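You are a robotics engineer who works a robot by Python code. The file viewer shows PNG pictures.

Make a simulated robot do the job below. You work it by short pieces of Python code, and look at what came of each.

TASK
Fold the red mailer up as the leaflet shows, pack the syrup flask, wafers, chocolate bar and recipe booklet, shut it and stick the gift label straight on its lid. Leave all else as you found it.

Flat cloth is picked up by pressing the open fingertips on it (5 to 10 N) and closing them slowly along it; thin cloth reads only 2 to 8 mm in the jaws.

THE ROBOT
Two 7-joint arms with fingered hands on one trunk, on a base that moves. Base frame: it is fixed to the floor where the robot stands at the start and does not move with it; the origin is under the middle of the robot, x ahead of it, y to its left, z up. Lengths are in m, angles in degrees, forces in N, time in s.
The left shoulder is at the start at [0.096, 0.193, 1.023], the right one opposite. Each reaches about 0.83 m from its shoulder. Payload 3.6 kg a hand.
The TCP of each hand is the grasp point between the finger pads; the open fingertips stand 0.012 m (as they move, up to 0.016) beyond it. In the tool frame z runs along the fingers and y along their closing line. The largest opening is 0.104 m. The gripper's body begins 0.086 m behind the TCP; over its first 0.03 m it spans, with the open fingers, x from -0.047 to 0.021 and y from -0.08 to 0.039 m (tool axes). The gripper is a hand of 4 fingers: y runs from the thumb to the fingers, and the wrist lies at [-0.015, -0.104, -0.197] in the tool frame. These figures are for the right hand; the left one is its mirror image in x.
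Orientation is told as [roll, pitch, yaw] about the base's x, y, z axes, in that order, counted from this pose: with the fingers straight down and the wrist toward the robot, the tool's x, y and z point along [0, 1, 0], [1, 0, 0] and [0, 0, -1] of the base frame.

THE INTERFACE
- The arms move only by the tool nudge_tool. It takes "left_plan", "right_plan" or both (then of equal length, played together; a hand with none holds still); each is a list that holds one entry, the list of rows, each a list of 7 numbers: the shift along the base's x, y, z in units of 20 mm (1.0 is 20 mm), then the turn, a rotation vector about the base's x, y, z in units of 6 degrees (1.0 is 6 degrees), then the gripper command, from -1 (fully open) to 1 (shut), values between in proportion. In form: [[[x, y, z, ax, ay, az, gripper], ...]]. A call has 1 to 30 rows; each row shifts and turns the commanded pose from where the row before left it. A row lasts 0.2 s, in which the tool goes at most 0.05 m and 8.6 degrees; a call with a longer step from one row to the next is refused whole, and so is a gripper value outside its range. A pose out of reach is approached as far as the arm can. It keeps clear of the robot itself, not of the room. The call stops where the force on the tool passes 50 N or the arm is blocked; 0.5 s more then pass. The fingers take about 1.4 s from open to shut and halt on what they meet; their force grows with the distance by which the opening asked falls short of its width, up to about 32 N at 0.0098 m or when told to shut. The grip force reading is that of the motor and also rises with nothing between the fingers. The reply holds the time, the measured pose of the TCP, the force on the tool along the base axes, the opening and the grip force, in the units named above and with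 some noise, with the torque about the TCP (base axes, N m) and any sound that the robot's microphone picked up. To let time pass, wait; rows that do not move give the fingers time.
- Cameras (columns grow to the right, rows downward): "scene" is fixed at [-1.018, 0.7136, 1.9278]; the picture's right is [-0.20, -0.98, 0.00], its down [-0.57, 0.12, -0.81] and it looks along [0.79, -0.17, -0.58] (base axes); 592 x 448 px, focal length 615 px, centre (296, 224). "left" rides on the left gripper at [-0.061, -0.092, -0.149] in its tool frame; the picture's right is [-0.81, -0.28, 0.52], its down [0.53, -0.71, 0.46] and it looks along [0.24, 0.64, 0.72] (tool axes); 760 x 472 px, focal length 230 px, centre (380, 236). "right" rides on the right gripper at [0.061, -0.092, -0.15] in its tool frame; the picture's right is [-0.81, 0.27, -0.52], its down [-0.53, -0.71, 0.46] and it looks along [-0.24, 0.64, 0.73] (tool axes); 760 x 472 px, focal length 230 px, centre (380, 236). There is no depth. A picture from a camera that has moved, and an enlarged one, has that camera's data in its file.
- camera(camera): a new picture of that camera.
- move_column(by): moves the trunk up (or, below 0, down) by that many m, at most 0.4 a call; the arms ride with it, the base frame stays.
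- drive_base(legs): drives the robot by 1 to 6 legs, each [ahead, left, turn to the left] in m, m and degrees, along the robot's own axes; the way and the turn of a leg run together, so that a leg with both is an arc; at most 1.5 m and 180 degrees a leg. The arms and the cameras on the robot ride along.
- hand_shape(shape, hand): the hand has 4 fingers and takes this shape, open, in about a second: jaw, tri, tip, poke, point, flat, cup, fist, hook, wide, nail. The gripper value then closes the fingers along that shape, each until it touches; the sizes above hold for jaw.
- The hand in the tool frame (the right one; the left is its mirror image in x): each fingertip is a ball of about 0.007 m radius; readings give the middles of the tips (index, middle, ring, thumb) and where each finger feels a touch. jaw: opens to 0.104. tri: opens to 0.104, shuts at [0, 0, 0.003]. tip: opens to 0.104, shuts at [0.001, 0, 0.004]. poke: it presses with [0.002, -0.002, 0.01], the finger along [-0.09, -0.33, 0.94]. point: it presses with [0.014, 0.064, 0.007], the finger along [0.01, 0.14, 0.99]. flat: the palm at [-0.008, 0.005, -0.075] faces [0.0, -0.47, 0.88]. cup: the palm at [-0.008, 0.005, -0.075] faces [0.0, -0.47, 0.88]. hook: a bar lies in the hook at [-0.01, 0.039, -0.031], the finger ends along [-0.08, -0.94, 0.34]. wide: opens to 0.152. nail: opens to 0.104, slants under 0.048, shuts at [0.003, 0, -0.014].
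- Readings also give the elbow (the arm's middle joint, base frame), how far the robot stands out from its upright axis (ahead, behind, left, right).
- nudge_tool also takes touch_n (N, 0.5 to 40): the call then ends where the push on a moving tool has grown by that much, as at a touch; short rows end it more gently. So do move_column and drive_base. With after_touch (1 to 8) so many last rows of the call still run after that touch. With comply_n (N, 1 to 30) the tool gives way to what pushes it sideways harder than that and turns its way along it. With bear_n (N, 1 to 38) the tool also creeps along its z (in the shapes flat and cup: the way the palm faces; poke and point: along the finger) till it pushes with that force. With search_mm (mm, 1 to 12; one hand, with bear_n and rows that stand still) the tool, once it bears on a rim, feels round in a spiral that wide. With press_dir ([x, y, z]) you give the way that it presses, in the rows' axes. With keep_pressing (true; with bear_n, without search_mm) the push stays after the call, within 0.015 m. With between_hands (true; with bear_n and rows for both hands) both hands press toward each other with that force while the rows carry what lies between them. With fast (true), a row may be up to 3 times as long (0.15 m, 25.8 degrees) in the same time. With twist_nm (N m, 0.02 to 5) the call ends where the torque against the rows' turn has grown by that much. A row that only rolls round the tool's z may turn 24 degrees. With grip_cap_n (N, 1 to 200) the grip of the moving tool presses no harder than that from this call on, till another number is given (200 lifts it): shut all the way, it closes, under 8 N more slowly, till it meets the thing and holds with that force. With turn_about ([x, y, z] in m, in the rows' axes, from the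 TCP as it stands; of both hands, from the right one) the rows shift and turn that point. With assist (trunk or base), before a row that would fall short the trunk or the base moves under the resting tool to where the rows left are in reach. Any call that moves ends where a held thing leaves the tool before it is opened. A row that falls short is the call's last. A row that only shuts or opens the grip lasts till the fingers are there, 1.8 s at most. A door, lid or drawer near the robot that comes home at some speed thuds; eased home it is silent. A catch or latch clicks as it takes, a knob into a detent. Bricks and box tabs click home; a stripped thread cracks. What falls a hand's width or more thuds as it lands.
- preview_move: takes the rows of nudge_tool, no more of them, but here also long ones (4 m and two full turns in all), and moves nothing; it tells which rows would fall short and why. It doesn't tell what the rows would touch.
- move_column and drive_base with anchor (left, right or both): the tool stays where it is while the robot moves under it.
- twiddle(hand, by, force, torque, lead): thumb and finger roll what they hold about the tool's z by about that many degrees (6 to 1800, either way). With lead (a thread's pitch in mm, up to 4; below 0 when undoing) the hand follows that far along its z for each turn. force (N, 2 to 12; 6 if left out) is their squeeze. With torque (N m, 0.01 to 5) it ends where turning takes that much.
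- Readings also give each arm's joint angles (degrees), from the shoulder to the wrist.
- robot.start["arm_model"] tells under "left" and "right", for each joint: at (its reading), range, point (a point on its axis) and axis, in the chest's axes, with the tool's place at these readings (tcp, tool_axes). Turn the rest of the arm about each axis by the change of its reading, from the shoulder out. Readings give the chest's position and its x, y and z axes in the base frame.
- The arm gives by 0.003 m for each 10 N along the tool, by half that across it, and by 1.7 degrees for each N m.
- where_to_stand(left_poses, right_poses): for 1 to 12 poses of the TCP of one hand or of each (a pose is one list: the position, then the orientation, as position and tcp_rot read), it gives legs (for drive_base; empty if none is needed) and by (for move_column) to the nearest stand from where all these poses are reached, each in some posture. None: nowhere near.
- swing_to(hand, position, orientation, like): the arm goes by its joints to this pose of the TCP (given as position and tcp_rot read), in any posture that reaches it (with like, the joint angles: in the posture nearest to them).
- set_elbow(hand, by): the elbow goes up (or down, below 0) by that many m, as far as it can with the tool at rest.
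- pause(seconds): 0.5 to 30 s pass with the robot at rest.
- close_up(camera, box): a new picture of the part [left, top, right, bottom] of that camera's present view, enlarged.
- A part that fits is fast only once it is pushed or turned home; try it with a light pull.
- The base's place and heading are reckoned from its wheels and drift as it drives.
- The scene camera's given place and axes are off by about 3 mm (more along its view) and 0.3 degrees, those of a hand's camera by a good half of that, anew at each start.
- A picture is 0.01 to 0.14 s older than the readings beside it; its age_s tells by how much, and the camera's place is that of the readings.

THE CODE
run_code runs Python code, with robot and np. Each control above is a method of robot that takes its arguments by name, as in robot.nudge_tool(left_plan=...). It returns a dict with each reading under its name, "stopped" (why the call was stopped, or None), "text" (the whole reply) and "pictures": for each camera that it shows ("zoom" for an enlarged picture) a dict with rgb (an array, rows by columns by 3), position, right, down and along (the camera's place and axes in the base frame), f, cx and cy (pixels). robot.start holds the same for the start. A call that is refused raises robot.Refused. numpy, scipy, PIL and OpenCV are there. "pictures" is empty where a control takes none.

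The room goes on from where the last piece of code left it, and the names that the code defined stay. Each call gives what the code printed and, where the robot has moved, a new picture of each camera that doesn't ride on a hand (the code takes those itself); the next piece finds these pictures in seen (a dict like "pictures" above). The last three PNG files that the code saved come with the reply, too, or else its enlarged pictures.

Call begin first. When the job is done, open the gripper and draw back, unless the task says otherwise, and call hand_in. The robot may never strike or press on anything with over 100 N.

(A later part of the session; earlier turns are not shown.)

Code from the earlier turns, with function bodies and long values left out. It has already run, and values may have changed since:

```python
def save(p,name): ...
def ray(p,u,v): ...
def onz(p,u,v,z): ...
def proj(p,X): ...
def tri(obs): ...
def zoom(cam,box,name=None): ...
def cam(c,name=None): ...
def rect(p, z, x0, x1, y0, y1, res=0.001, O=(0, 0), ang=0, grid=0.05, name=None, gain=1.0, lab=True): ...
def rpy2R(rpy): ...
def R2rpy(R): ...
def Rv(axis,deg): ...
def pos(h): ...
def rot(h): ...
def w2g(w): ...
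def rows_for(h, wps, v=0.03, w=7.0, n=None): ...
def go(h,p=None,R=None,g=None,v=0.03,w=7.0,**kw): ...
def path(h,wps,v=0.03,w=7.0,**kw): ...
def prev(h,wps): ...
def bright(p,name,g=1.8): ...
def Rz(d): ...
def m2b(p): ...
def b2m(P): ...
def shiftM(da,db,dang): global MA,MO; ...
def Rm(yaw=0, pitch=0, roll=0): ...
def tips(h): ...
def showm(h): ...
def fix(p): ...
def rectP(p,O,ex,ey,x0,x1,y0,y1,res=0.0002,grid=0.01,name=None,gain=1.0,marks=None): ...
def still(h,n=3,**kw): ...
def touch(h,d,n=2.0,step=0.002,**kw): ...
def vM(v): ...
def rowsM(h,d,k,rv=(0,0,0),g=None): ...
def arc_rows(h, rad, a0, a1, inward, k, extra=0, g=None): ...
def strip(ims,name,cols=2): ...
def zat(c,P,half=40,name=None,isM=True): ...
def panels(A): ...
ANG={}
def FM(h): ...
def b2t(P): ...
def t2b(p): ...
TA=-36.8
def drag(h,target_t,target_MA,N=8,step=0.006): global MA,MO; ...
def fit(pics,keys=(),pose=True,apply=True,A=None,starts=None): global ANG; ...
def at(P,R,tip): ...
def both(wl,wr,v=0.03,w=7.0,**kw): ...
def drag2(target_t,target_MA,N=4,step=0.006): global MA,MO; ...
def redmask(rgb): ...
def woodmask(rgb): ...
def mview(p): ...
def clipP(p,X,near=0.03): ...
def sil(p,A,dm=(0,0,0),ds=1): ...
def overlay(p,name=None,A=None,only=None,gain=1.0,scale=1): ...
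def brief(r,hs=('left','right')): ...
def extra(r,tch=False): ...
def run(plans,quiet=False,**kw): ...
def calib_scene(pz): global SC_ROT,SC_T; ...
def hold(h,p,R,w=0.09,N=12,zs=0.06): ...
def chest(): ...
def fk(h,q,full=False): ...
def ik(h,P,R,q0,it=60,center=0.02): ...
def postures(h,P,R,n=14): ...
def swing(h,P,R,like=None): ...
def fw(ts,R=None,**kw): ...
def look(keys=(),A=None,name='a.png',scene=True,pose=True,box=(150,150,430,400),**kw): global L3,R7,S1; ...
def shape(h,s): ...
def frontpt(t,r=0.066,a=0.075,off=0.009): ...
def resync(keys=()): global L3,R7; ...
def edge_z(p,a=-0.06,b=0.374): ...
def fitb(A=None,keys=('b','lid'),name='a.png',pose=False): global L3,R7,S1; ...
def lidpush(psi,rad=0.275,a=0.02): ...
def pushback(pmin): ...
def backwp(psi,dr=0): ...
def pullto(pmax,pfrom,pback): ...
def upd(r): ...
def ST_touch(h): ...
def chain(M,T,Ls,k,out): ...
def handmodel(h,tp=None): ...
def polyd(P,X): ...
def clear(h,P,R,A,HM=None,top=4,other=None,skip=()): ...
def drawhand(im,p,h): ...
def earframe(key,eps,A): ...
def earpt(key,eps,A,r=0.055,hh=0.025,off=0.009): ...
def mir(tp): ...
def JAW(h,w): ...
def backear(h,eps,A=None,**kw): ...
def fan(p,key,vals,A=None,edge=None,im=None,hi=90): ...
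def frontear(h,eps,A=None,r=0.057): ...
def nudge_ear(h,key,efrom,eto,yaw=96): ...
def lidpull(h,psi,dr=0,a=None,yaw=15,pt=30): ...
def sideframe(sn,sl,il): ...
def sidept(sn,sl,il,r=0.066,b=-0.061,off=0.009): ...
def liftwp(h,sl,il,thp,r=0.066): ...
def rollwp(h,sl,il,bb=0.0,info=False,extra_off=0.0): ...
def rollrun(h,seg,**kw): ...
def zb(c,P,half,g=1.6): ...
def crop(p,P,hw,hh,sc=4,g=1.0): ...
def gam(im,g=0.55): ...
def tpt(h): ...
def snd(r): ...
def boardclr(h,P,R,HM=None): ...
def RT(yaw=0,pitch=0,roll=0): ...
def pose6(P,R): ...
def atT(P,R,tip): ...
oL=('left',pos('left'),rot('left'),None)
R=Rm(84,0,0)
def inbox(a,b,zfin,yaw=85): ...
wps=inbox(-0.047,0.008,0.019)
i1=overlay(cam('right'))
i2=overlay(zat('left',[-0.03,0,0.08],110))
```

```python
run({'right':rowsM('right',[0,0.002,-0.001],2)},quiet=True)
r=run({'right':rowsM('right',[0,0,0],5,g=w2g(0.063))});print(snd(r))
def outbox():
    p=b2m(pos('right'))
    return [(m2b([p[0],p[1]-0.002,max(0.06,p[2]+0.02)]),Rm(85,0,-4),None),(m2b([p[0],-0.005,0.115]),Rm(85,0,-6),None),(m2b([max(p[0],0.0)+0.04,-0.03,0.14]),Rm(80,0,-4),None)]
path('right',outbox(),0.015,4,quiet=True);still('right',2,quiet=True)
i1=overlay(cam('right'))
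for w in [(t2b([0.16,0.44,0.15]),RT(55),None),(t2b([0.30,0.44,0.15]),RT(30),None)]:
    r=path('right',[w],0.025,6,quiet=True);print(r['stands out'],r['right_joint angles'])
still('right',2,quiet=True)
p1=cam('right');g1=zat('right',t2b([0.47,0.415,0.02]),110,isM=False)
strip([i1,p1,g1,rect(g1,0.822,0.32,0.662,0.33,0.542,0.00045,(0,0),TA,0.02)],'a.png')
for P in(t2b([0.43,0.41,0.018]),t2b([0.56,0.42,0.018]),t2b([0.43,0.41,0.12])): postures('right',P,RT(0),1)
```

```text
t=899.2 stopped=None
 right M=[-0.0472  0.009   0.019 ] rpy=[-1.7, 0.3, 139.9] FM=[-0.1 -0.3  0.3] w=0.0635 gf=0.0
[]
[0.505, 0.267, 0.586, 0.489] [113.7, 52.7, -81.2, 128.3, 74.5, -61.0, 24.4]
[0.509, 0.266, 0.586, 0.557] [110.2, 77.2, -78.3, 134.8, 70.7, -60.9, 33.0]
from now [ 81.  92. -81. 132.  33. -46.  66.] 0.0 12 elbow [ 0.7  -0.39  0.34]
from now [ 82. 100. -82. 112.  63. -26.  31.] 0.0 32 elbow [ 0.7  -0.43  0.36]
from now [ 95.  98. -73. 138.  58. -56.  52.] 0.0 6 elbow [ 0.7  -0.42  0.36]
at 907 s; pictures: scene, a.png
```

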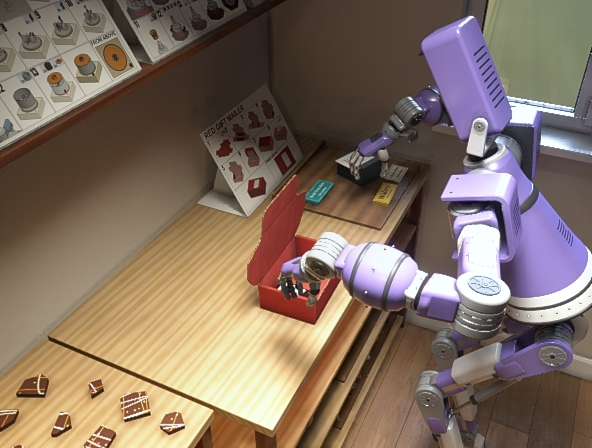

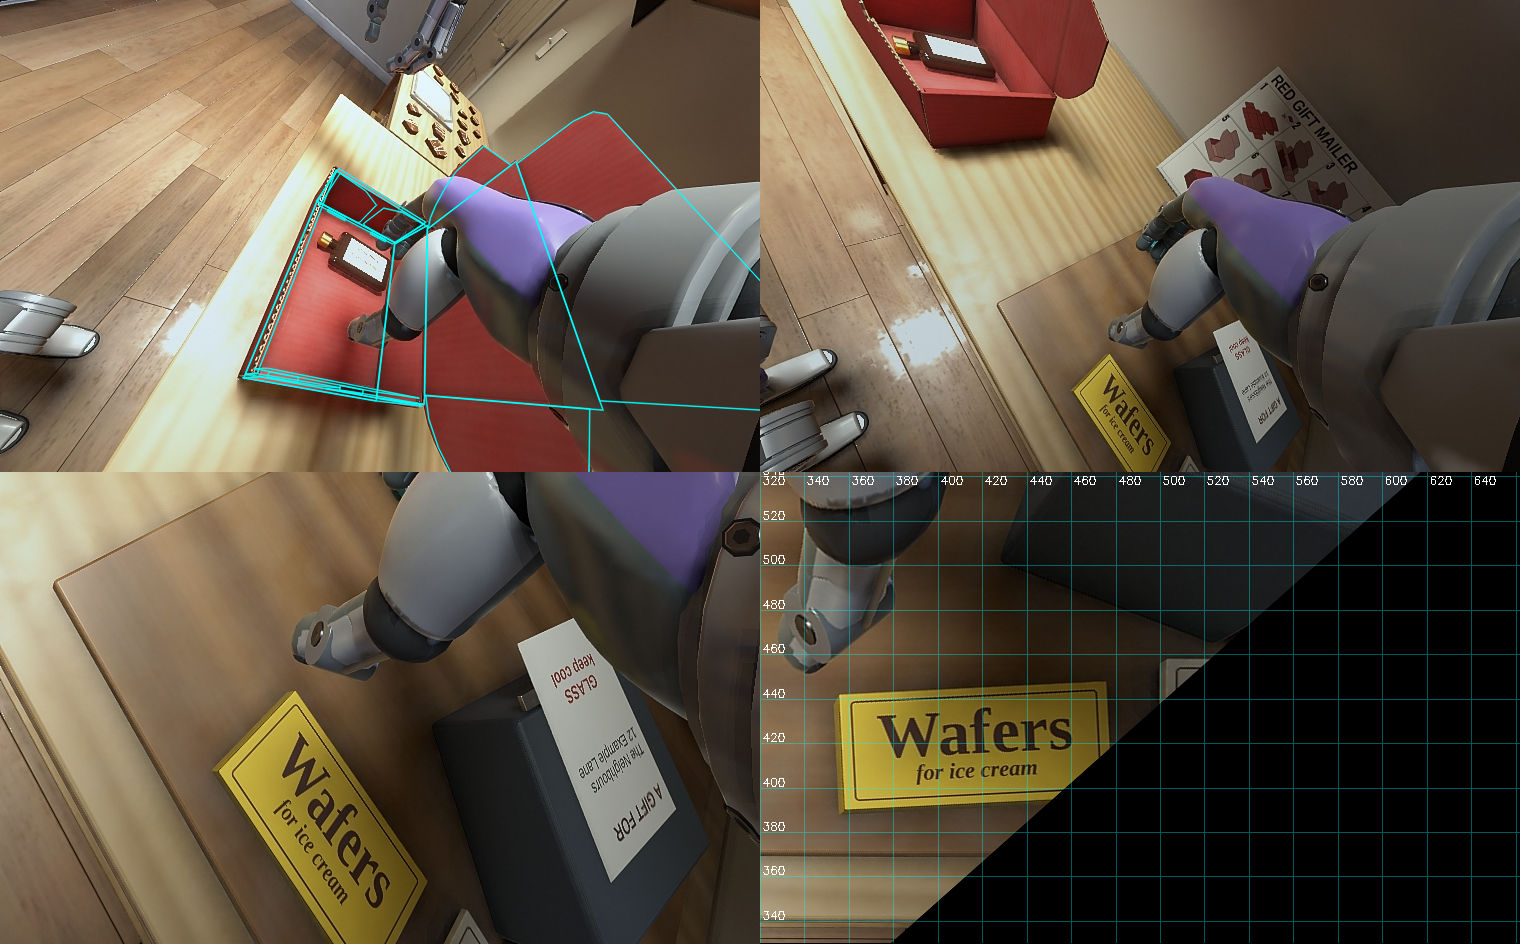

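```python
r=upd(robot.drive_base(legs=[[-0.08,0.15,0]]));print(r['stopped'],r['stands out'],b2t([*r['robot x, y, heading'][:2],0]),r['robot x, y, heading'])
print(b2t(pos('left')),b2t(pos('right')))
for w in [(t2b([0.30,0.42,0.15]),RT(25),None),(t2b([0.43,0.43,0.14]),RT(15),w2g(0.07))]:
    r=prev('right',[w]);r=path('right',[w],0.025,6,quiet=True);print(r['stands out'],r['right_joint angles'])
still('right',2,quiet=True)
g2=zat('right',t2b([0.47,0.415,0.02]),130,isM=False)
strip([g2,rect(g2,0.822,0.32,0.662,0.33,0.542,0.00045,(0,0),TA,0.02)],'a.png')
```

```text
None [0.509, 0.265, 0.585, 0.558] [-0.0397 -0.0795 -0.8   ] [-0.0794, -0.0399, 54.1]
[-0.4687  0.2872  0.1885] [0.1549 0.3597 0.1499]
every row is in reach
right fingertips at the last pose, as now bent (base frame): [[0.493, 0.196, 0.946], [0.508, 0.192, 0.946], [0.524, 0.189, 0.95], [0.481, 0.118, 0.947]]
[0.565, 0.266, 0.586, 0.564] [106.6, 84.8, -75.0, 110.5, 88.5, -55.2, 2.0]
every row is in reach
right fingertips at the last pose, as now bent (base frame): [[0.612, 0.125, 0.936], [0.627, 0.119, 0.936], [0.642, 0.113, 0.94], [0.588, 0.051, 0.937]]
[0.574, 0.266, 0.586, 0.593] [102.5, 88.2, -73.0, 91.4, 97.1, -53.2, -13.3]
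at 913 s; pictures: scene, a.png
```

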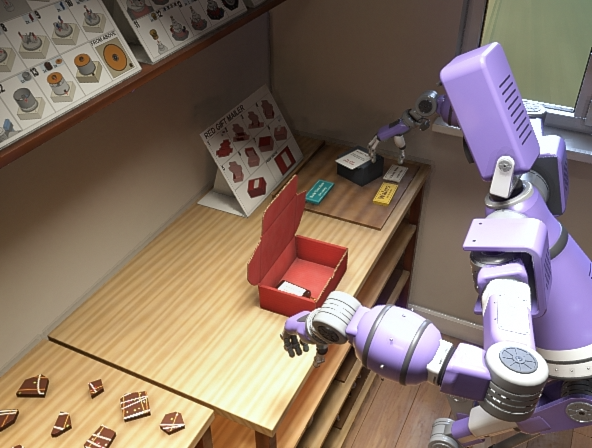

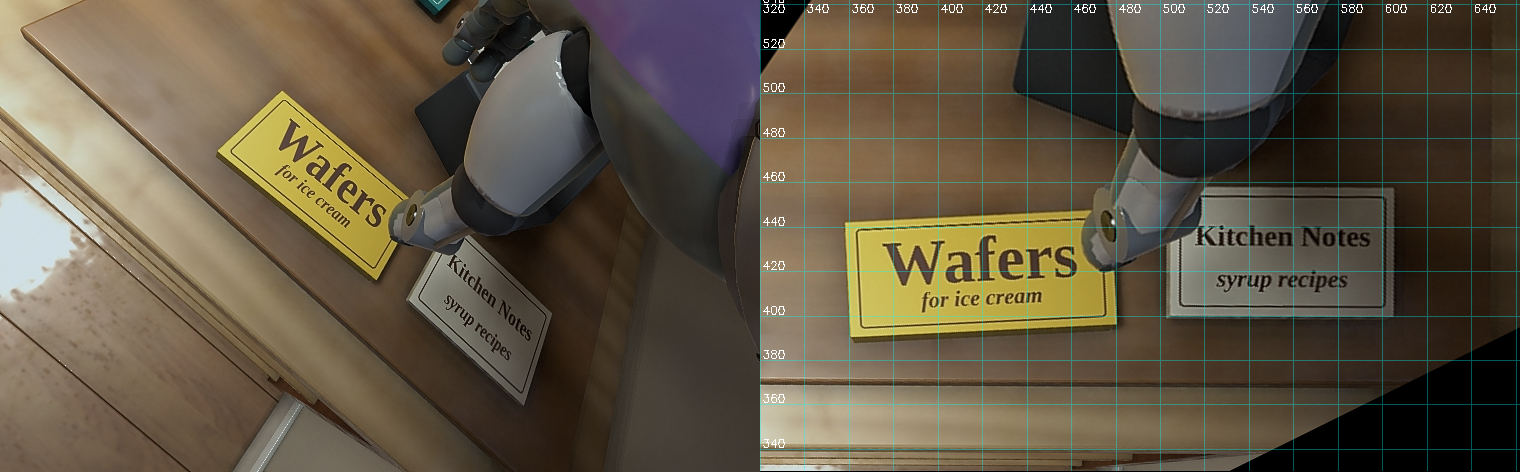

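```python
wc=np.array([0.4193,0.419,0]);wa=2.9;R=RT(wa)
pg=wc+[-0.003,0,0]
path('right',[(t2b(pg+[0,0,0.10]),R,w2g(0.066)),(t2b(pg+[0,0,0.05]),R,None)],0.015,5,quiet=True);r=still('right',2,quiet=True);print(r['stands out'],b2t(pos('right')))
g3=zat('right',t2b(wc+[0,0,0.02]),100,isM=False)
strip([g3,rect(g3,0.822,0.32,0.662,0.33,0.542,0.00045,(0,0),TA,0.02),fix(zoom('scene',(340,135,440,211)))],'a.png')
```

```text
[0.561, 0.266, 0.586, 0.583] [0.4167 0.42   0.0509]
at 915 s; pictures: scene, a.png
```

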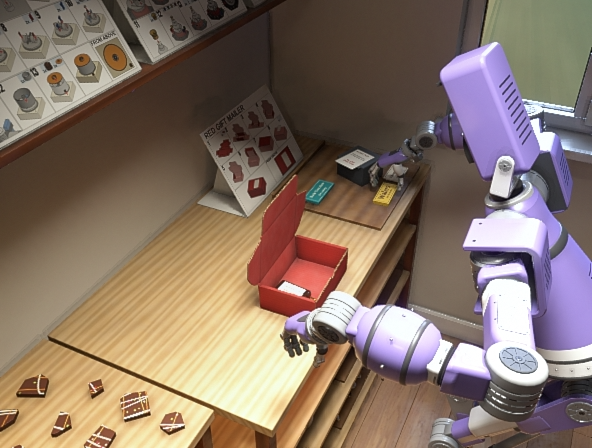

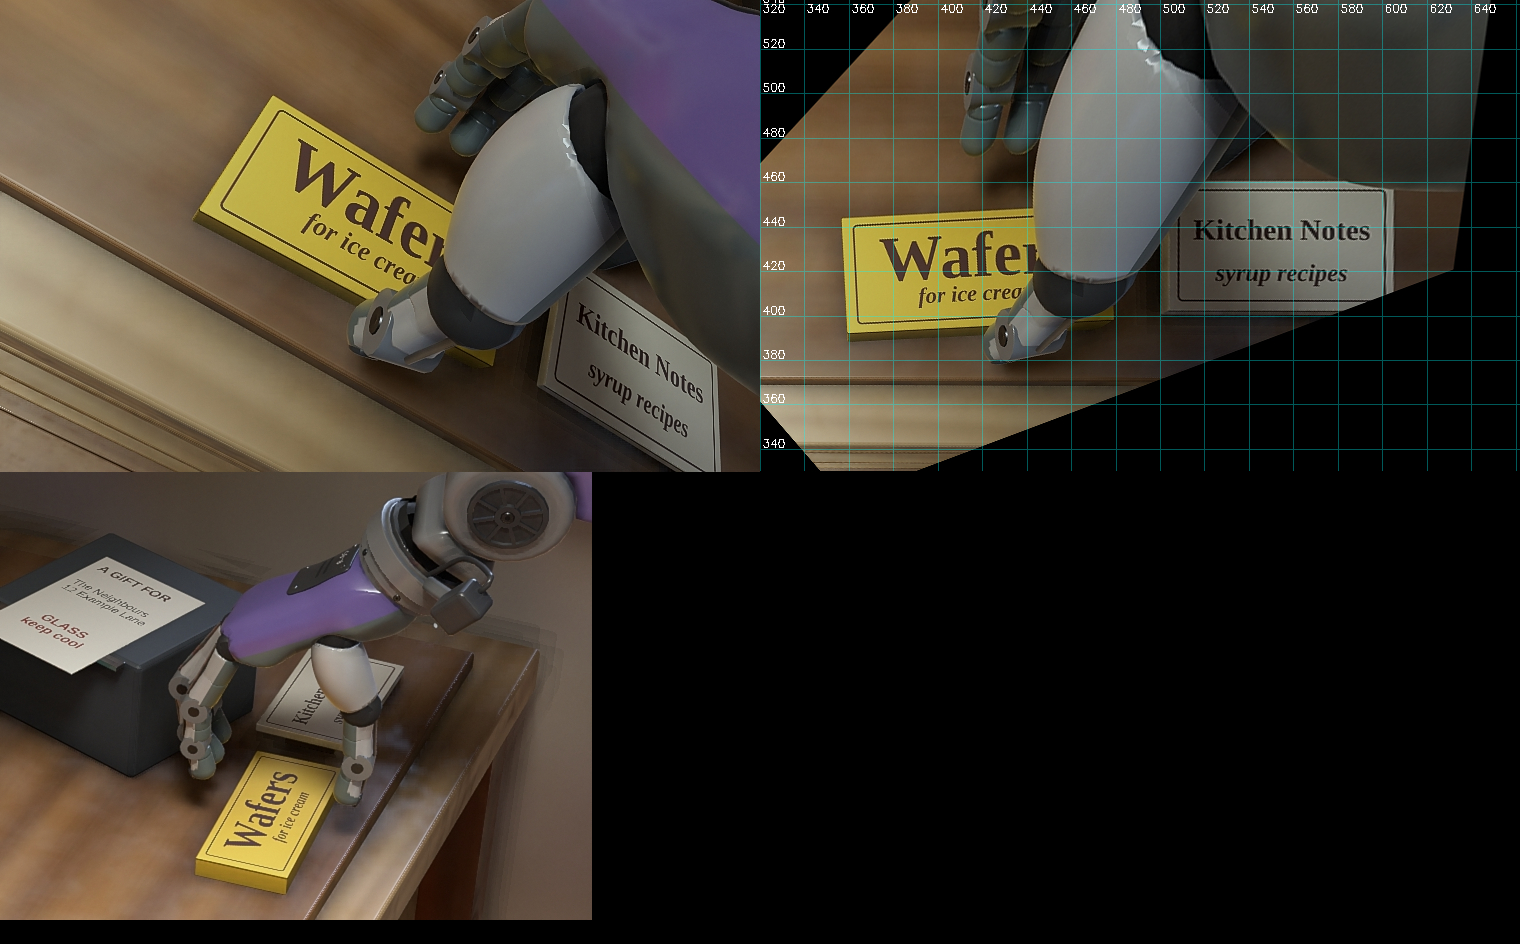

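```python
for nm,a_,b_ in(('w bl',(282,91),(273,96)),('w fl',(217,151),(193,214)),('b fl',(407,297),(538,385))):
    X,e=tri([(g2,*a_),(g3,*b_)]);print(nm,b2t(X).round(4),e)
def pick(pg,R,w,cap,ztouch=0.020):
    go('right',t2b([pg[0],pg[1],ztouch+0.008]),R,v=0.006,quiet=True);still('right',2,quiet=True)
    r=touch('right',[0,0,-0.014],2,step=0.001,quiet=True);print('touch z',b2t(pos('right')))
    run({'right':rowsM('right',[0,0,0.0012],1)},quiet=True)
    r=run({'right':rowsM('right',[0,0,0],9,g=w2g(w-0.018))},grip_cap_n=cap);z0=b2t(pos('right'))[2]
    r=run({'right':rowsM('right',[0,0,0.03],6)+rowsM('right',[0,0,0],4)});return z0
z0=pick(wc+[-0.004,0.001,0],R,0.052,7)
strip([zat('right',pos('right'),100,isM=False),fix(zoom('scene',(340,135,440,211)))],'a.png');print(z0)
```

```text
w bl [0.3579 0.4408 0.0251] [array([-0.4, -1.5]), array([1.2, 2.5])]
w fl [0.359  0.3929 0.0129] [array([ 0.1, -1.1]), array([0.3, 1.8])]
b fl [0.5037 0.4019 0.0188] [array([ 0.2, -0.9]), array([0.1, 1.5])]
t=919.0 stopped=stopped in row 7 (right hand): the force on the tool changed by as much as was asked; the commanded pose now lies on the row's line, as far along as the tool got
 right M=[ 0.5159 -0.0697  0.0245] rpy=[0.1, -0.1, 56.1] FM=[0.3 0.1 0.5] w=0.0666 gf=0.1
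 right_touch: [-, [-0.0074, 0.0405, 0.0116], -, -] | stopped in row 7 (right hand): the force on the tool changed by as much as was asked; the commanded pose now lies on the row's line, as far along as the tool got
touch z [0.4171 0.4192 0.0245]
t=922.2 stopped=None
 right M=[ 0.5152 -0.0696  0.0256] rpy=[0.1, -0.1, 56.1] FM=[0.  0.1 0.6] w=0.0456 gf=7.0
 right_touch: [[0.0063, 0.0247, 0.0033], [-0.011, 0.024, 0.0043], [-0.0277, 0.023, 0.0012], [0.0005, -0.0284, 0.003]]
t=924.3 stopped=None
 right M=[ 0.5148 -0.0706  0.0557] rpy=[0.1, -0.1, 56.1] FM=[-0.1  0.  -0.2] w=0.0457 gf=7.0
 right_touch: [[0.0057, 0.0238, 0.0044], [-0.0116, 0.024, 0.0043], [-0.0265, 0.0241, 0.0012], [-0.0007, -0.0285, 0.0024]]
0.025599999999999845
at 924 s; pictures: scene, a.png
```

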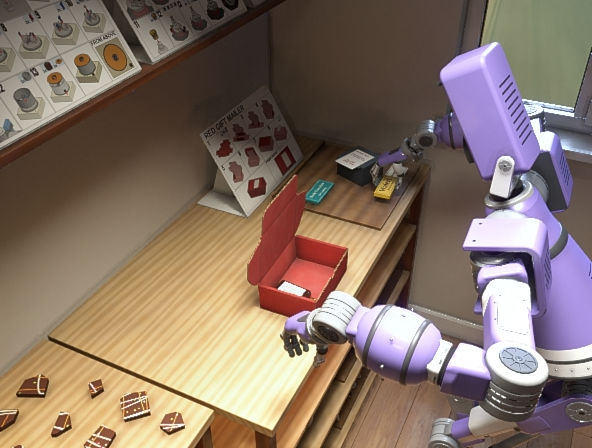

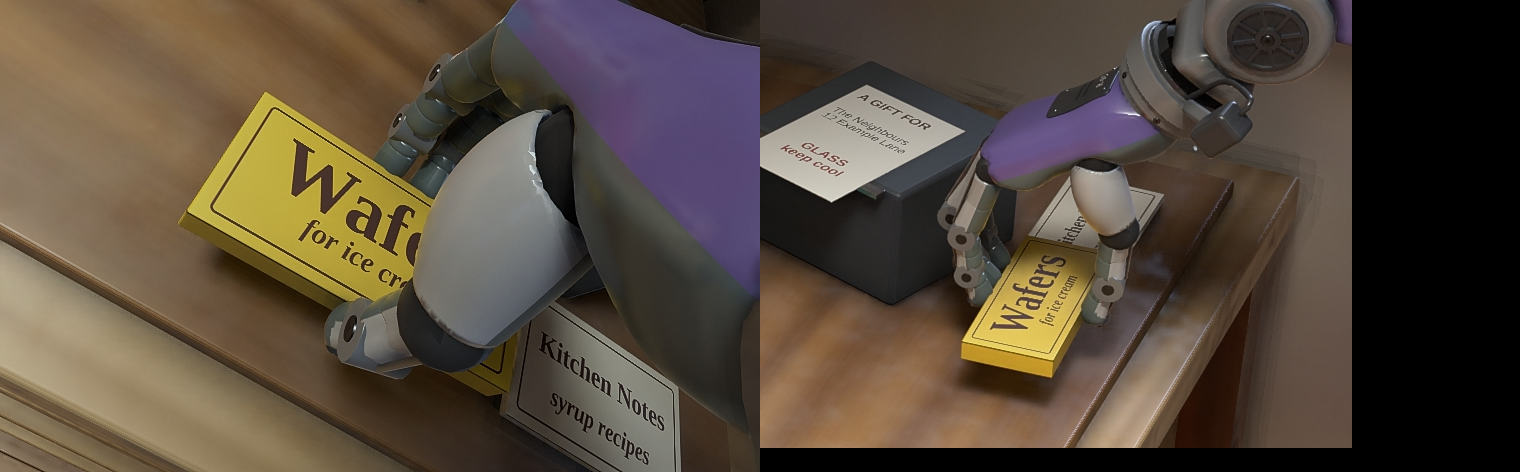

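```python
for w in [(t2b([0.41,0.415,0.12]),RT(3),None),(t2b([0.30,0.43,0.15]),RT(25),None),(t2b([0.15,0.45,0.15]),RT(60),None)]:
    r=path('right',[w],0.025,6,quiet=True);print(r['stands out'],r['right_grip_width'])
still('right',2,quiet=True)
look(keys=('b','lid'))
print(prev('right',inbox(-0.047,0.004,0.04))['text'][:30])
```

```text
[0.551, 0.266, 0.586, 0.579] 0.0457
[0.574, 0.265, 0.586, 0.562] 0.0462
[0.591, 0.265, 0.586, 0.524] 0.0459
fit [ 0.0017 -0.     -0.0373] {'b': np.float64(86.6), 'lid': np.float64(9.1)} -0.908
T [-0.0988  0.4755 -0.    ] 1.4
every row is in reach
right fingertips at the last pose, as now bent (base frame): [[0.143, 0.486, 0.846], [0.154, 0.498, 0.846], [0.165, 0.511, 0.851], [0.195, 0.449, 0.847]]
every row is in reach
right fi
at 929 s; pictures: scene, a.png
```

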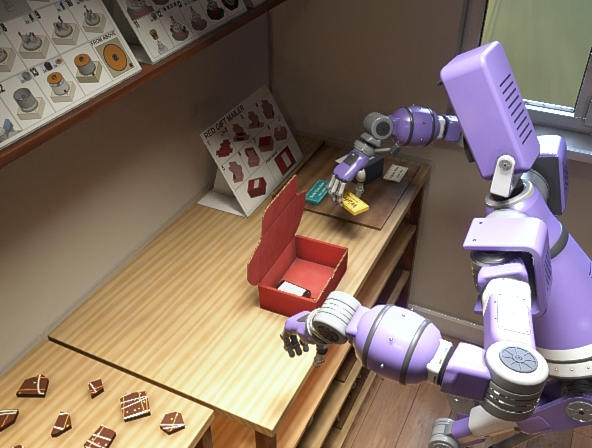

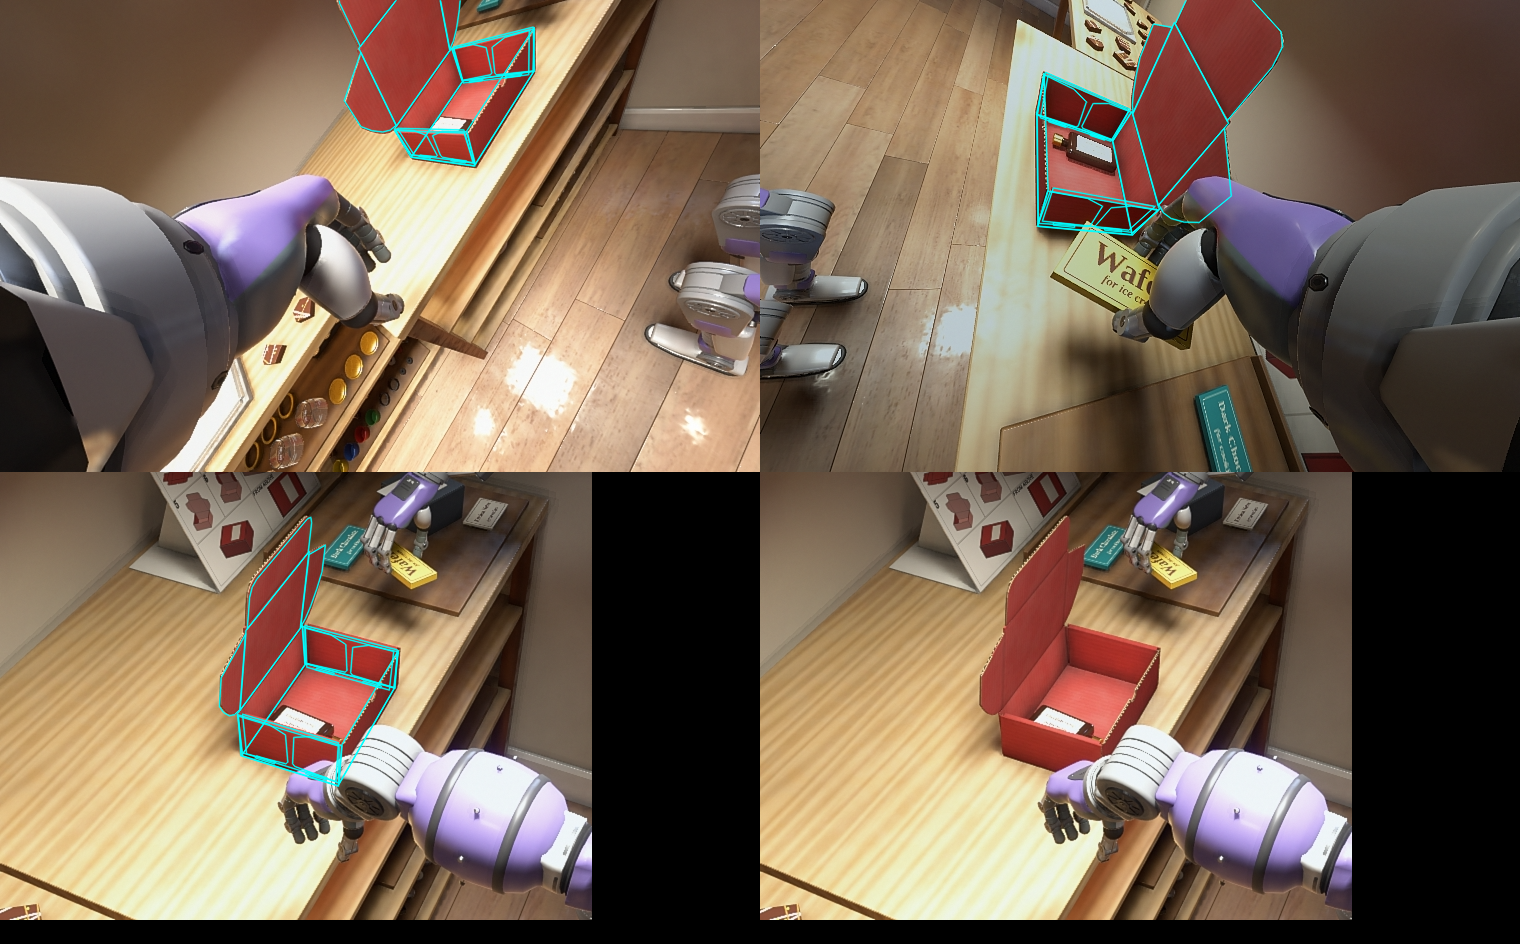

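```python
shiftM(-0.0015,0,0)
def place(a,b,zfin,wopen):
    wps=inbox(a,b,zfin)
    path('right',wps[:3],0.02,5,quiet=True);still('right',2,quiet=True)
    r=path('right',wps[3:],0.008,3,touch_n=3,quiet=True)
    r=touch('right',[0,0,-0.016],1.5,step=0.001)
    i1=overlay(cam('right'))
    r=run({'right':rowsM('right',[0,0,0],6,g=w2g(wopen))});print(snd(r))
    path('right',outbox(),0.015,4,quiet=True);still('right',2,quiet=True)
    return i1
i1=place(-0.048,0.003,0.04,0.062)
strip([i1,cam('right')],'a.png')
```

```text
t=940.0 stopped=stopped in row 16 (right hand): the force on the tool changed by as much as was asked; the commanded pose now lies on the row's line, as far along as the tool got
 right M=[-0.0474  0.0033  0.0357] rpy=[-1.5, 0.0, 140.1] FM=[-0.  -0.1  1.5] w=0.046 gf=7.0
 right_touch: [[0.006, 0.0238, 0.0041], [-0.0101, 0.0228, 0.0045], [-0.0284, 0.0226, 0.0012], [0.0003, -0.028, 0.0027]] | stopped in row 16 (right hand): the force on the tool changed by as much as was asked; the commanded pose now lies on the row's line, as far along as the tool got
t=942.1 stopped=None
 right M=[-0.0471  0.0036  0.0354] rpy=[-1.5, 0.0, 140.1] FM=[ 0.4 -0.1  1. ] w=0.0621 gf=0.0
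 right_touch: [-, [-0.0098, 0.0662, -0.0367], -, -]
[]
at 946 s; pictures: scene, a.png
```

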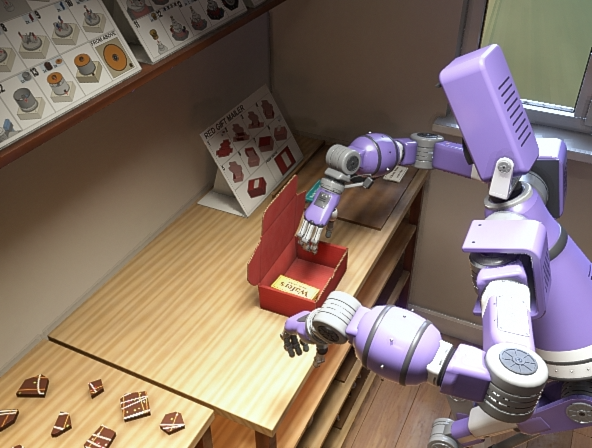

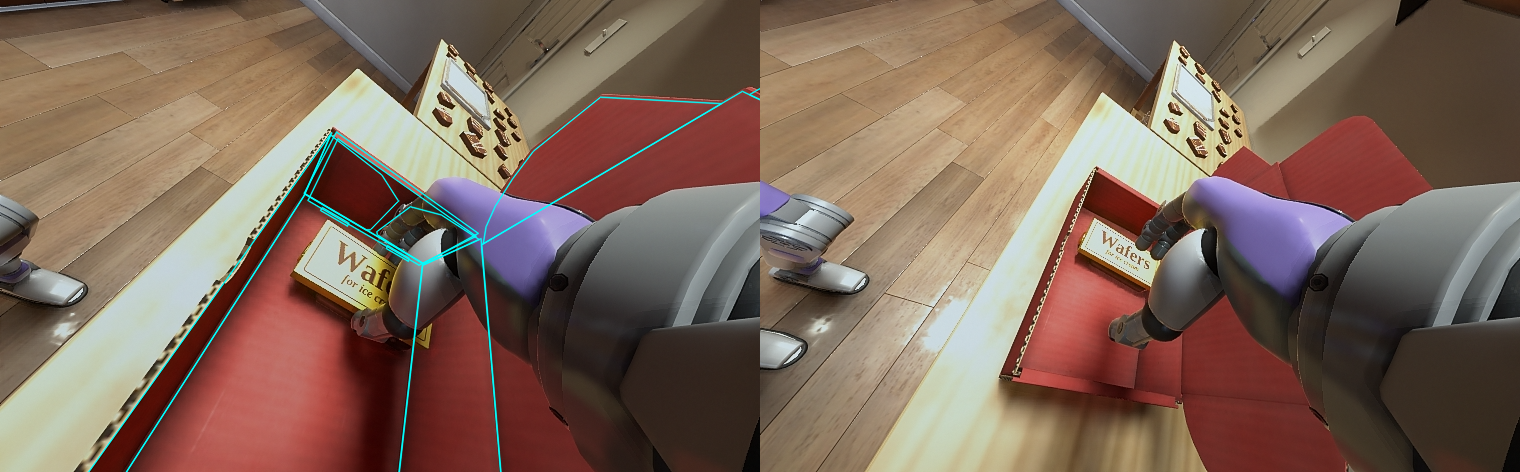

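```python
for w in [(t2b([0.12,0.45,0.15]),RT(65),None),(t2b([0.26,0.52,0.15]),RT(35),None),(t2b([0.35,0.62,0.14]),RT(12),w2g(0.066))]:
    r=path('right',[w],0.025,6,quiet=True);print(r['stands out'],r['right_joint angles'])
still('right',2,quiet=True)
g1=zat('right',t2b([0.33,0.617,0.022]),100,isM=False)
strip([gam(g1['rgb'],0.7),gam(rect(g1,0.823,0.22,0.486,0.535,0.70,0.00035,(0,0),TA,0.01),0.7)],'a.png')
```

```text
[0.592, 0.267, 0.585, 0.512] [103.3, 56.2, -65.5, 100.8, 97.0, -67.2, -23.2]
[0.667, 0.268, 0.585, 0.525] [104.6, 62.7, -65.6, 86.2, 90.5, -63.8, -13.7]
[0.765, 0.268, 0.586, 0.502] [110.4, 46.5, -65.1, 47.6, 81.1, -62.3, -13.9]
at 952 s; pictures: scene, a.png
```

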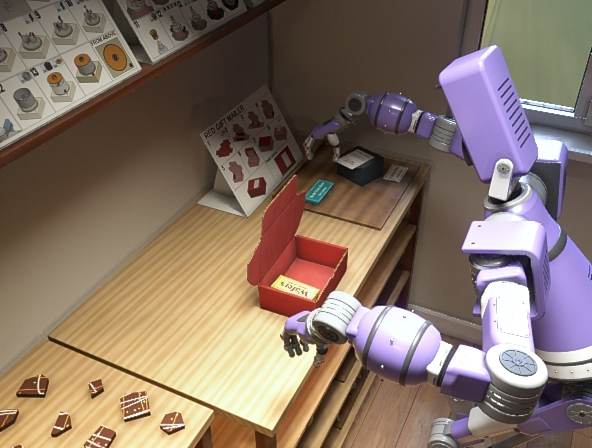

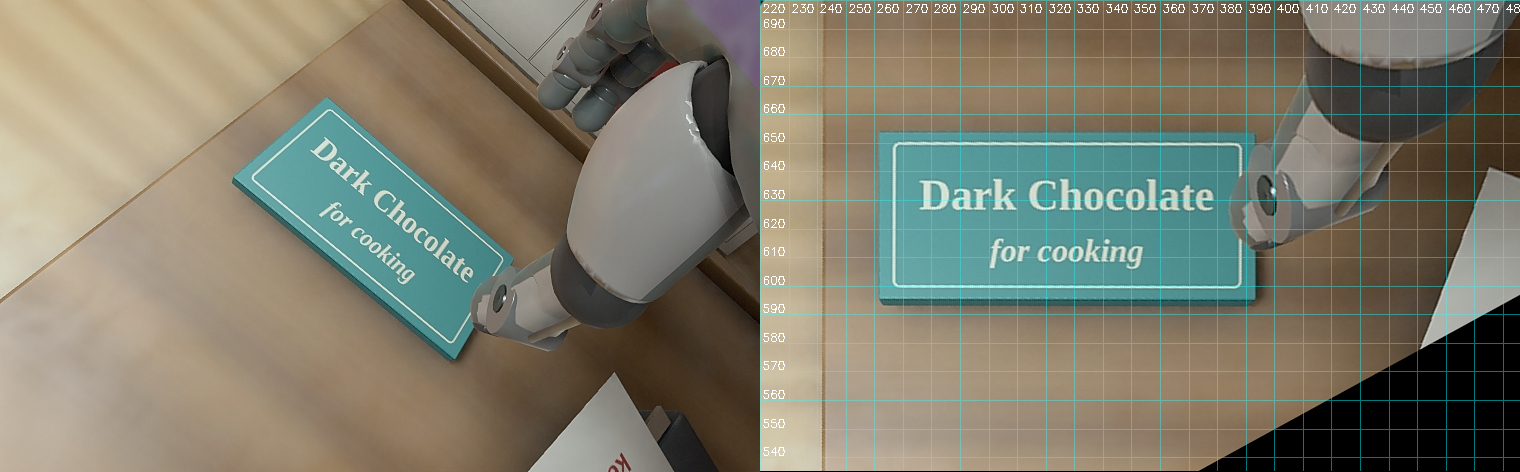

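```python
cc=np.array([0.3277,0.625,0]);R=RT(0)
pg=cc+[-0.006,0.002,0]
path('right',[(t2b(pg+[0,0,0.10]),R,w2g(0.074)),(t2b(pg+[0,0,0.045]),R,None)],0.015,5,quiet=True);still('right',2,quiet=True)
g3=zat('right',t2b(cc+[0,0,0.02]),110,isM=False)
z0=pick(pg,R,0.059,8,ztouch=0.024)
g4=zat('right',pos('right'),110,isM=False)
zt=pos('right')[2]-z0+0.022
im=rect(g4,zt,0.22,0.486,0.535,0.70,0.00035,(0,0),TA,0.01)
strip([gam(g3['rgb'],0.7),gam(g4['rgb'],0.7),gam(im,0.7),fix(zoom('scene',(280,140,380,216)))],'a.png');print(z0,b2t(pos('right')))
```

```text
t=958.2 stopped=stopped in row 11 (right hand): the force on the tool changed by as much as was asked; the commanded pose now lies on the row's line, as far along as the tool got
 right M=[0.4256 0.1403 0.0246] rpy=[0.1, 0.5, 52.9] FM=[ 0.1 -0.3  0.9] w=0.0734 gf=0.0
 right_touch: [-, [-0.0071, 0.0437, 0.0114], -, -] | stopped in row 11 (right hand): the force on the tool changed by as much as was asked; the commanded pose now lies on the row's line, as far along as the tool got
touch z [0.3217 0.6264 0.0246]
t=961.4 stopped=None
 right M=[0.4265 0.1414 0.0258] rpy=[0.1, 0.5, 52.9] FM=[0.5 1.3 0.5] w=0.0527 gf=7.8
 right_touch: [[0.0066, 0.0279, 0.0041], [-0.011, 0.0275, 0.0044], [-0.0279, 0.0262, -0.0003], [-0.0001, -0.0298, 0.003]]
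t=963.6 stopped=None
 right M=[0.4259 0.1416 0.0558] rpy=[0.1, 0.5, 52.9] FM=[ 0.3  0.2 -0.2] w=0.0526 gf=8.5
 right_touch: [[0.0062, 0.0283, 0.0037], [-0.0111, 0.0268, 0.0046], [-0.0269, 0.027, 0.0003], [0.0, -0.0311, 0.0035]]
0.025799999999999823 [0.3219 0.6277 0.0558]
at 964 s; pictures: scene, a.png
```

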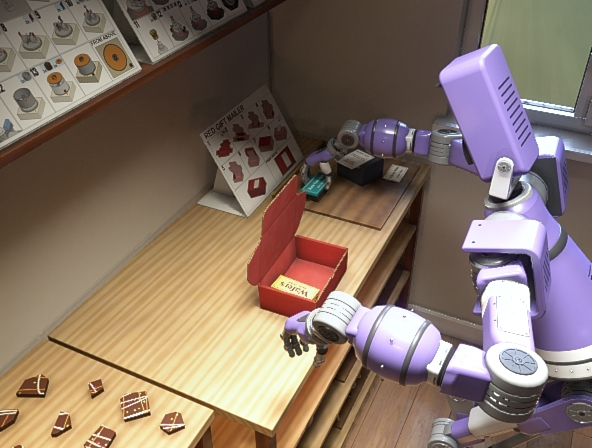

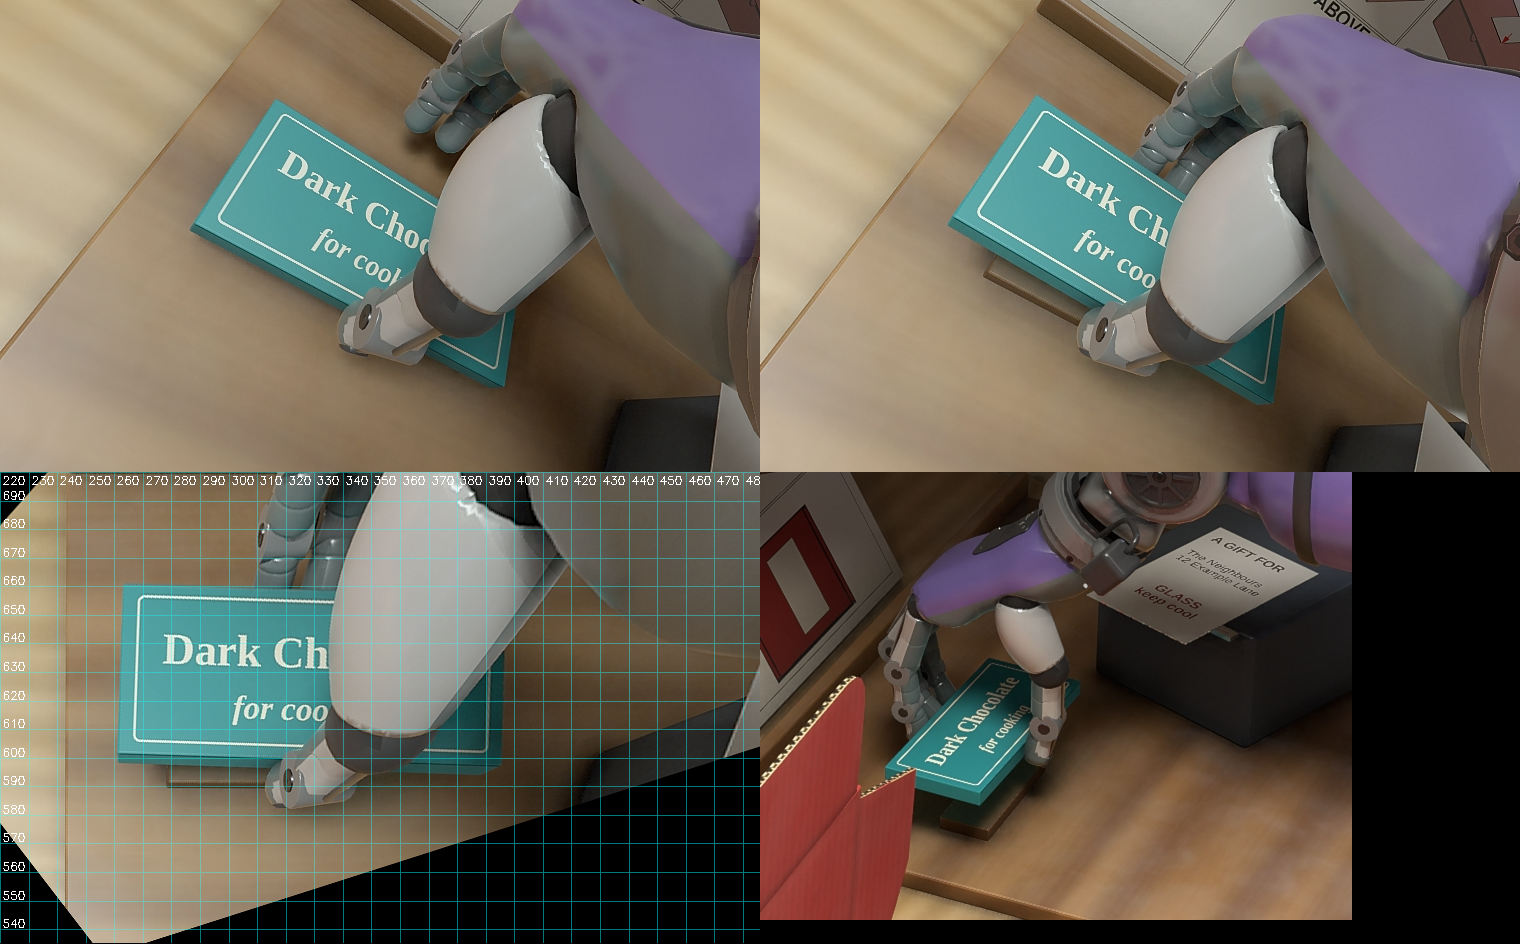

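```python
for w in [(t2b([0.315,0.62,0.12]),RT(3),None),(t2b([0.25,0.52,0.15]),RT(30),None),(t2b([0.15,0.45,0.15]),RT(62),None)]:
    r=path('right',[w],0.025,6,quiet=True);print(r['stands out'],r['right_grip_width'])
still('right',2,quiet=True)
look(keys=('b','lid'));shiftM(-0.0015,0,0)
wps=inbox(0.043,-0.004,0.015,91)
for w_ in wps: print(clear('right',w_[0],w_[1],ANG,top=4))
r=prev('right',wps)
```

```text
[0.76, 0.267, 0.586, 0.479] 0.0526
[0.666, 0.267, 0.586, 0.526] 0.0526
[0.592, 0.267, 0.586, 0.523] 0.0527
fit [0.0025 0.0004 0.098 ] {'b': np.float64(85.9), 'lid': np.float64(10.3)} -0.862
T [-0.0978  0.4759 -0.    ] 1.5
[(40, 'lid', 'palm'), (41, 'dr', 'palm'), (41, 'tuck', 'palm'), (42, 'ir', 'mid2')]
[(33, 'tuck', 'wrist'), (42, 'lid', 'palm'), (49, 'ir', 'th2'), (52, 'sr', 'th2')]
[(26, 'tuck', 'wrist'), (30, 'ir', 'th2'), (34, 'lid', 'palm'), (35, 'sr', 'th2')]
[(14, 'ir', 'th1'), (19, 'efr', 'th1'), (20, 'sr', 'th1'), (23, 'ebr', 'th1')]
[(10, 'base', 'idx2'), (10, 'ir', 'thenar'), (13, 'dr', 'wrist'), (13, 'table', 'idx2')]
every row is in reach
right fingertips at the last pose, as now bent (base frame): [[0.209, 0.426, 0.822], [0.218, 0.44, 0.822], [0.228, 0.453, 0.827], [0.268, 0.392, 0.823]]
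at 968 s; pictures: scene, a.png
```

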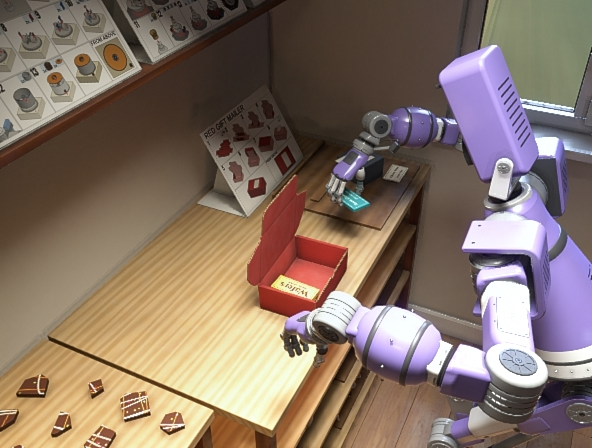

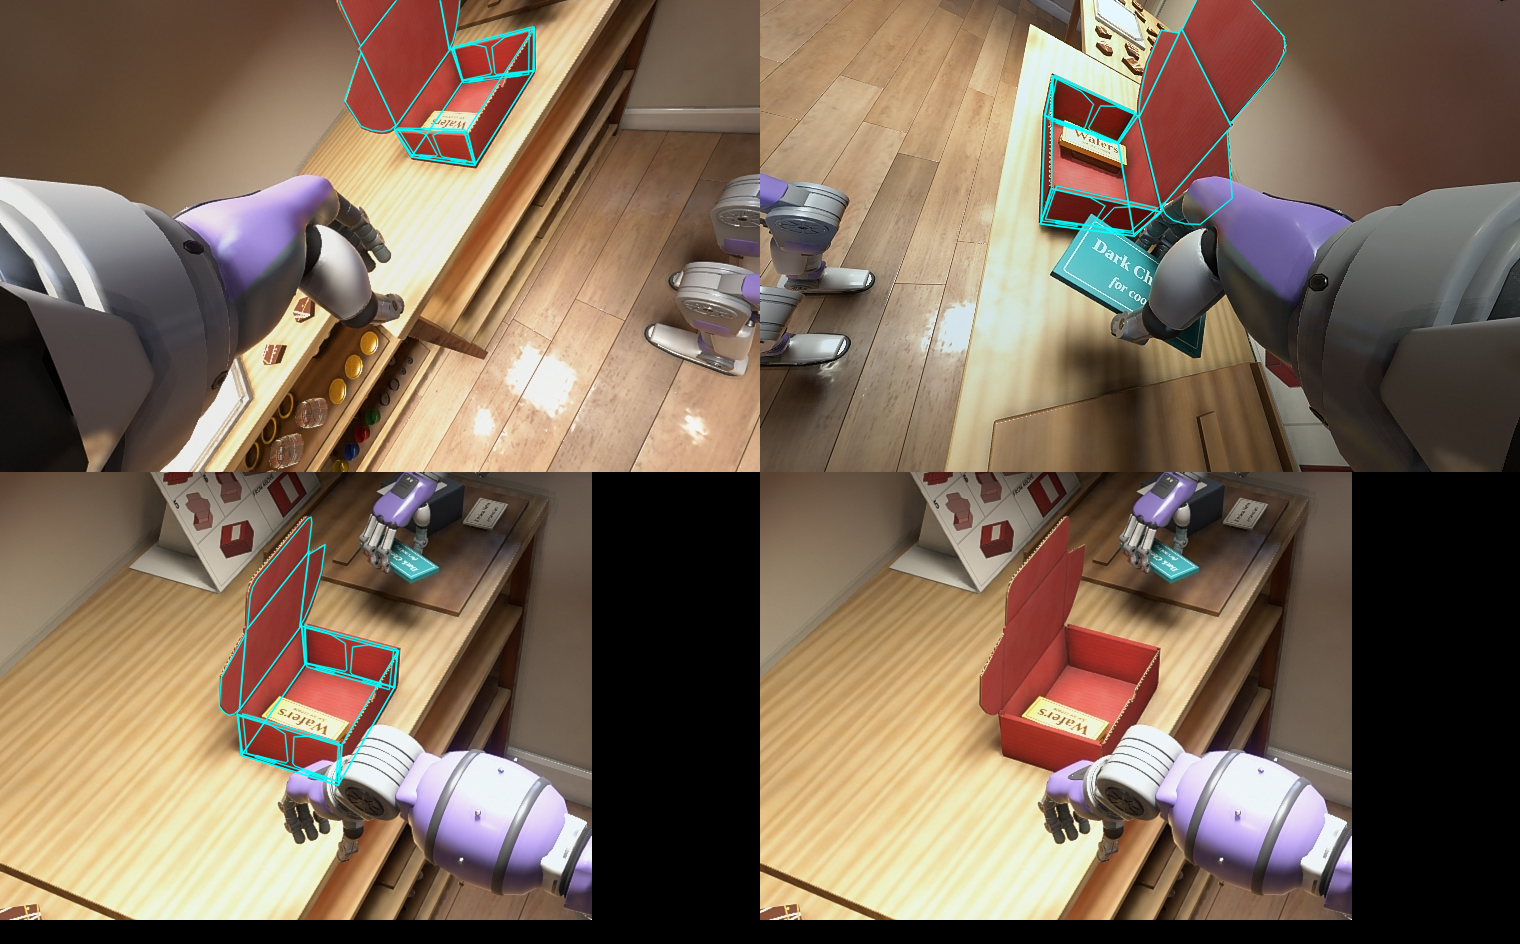

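```python
def place(a,b,zfin,wopen,yaw=85):
    wps=inbox(a,b,zfin,yaw)
    path('right',wps[:3],0.02,5,quiet=True);still('right',2,quiet=True)
    r=path('right',wps[3:],0.008,3,touch_n=2.5,quiet=True)
    if r['stopped']: return None
    r=touch('right',[0,0,-0.016],1.5,step=0.001);print(tpt('right'))
    return overlay(cam('right'))
def release(wopen,yaw):
    r=run({'right':rowsM('right',[0,0,0],6,g=w2g(wopen))});print(snd(r))
    p=b2m(pos('right'))
    path('right',[(m2b([p[0],p[1]-0.002,max(0.06,p[2]+0.02)]),Rm(yaw,0,-4),None),(m2b([p[0],-0.008,0.115]),Rm(yaw,0,-6),None),(m2b([max(p[0],0.0)+0.04,-0.03,0.14]),Rm(80,0,-4),None)],0.015,4,quiet=True);still('right',2,quiet=True)
i1=place(0.042,-0.004,0.015,0.068,91)
strip([i1,overlay(zat('scene',[0,0,0.04],45))],'a.png')
```

```text
t=978.3 stopped=stopped in row 11 (right hand): the force on the tool changed by as much as was asked; the commanded pose now lies on the row's line, as far along as the tool got
 right M=[ 0.0418 -0.0039  0.0143] rpy=[-1.7, 0.0, 145.8] FM=[0.4 0.9 0.5] w=0.0523 gf=7.7
 right_touch: [[0.0057, 0.0272, 0.0033], [-0.009, 0.0298, 0.0059], [-0.0274, 0.0258, -0.0007], [0.0008, -0.0309, 0.0024]] | stopped in row 11 (right hand): the force on the tool changed by as much as was asked; the commanded pose now lies on the row's line, as far along as the tool got
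[array([ 0.0147, -0.01  ,  0.0108]), array([0.0119, 0.0048, 0.0087]), array([0.0155, 0.023 , 0.0158]), array([ 0.0727, -0.004 ,  0.0119])]
at 978 s; pictures: scene, a.png
```

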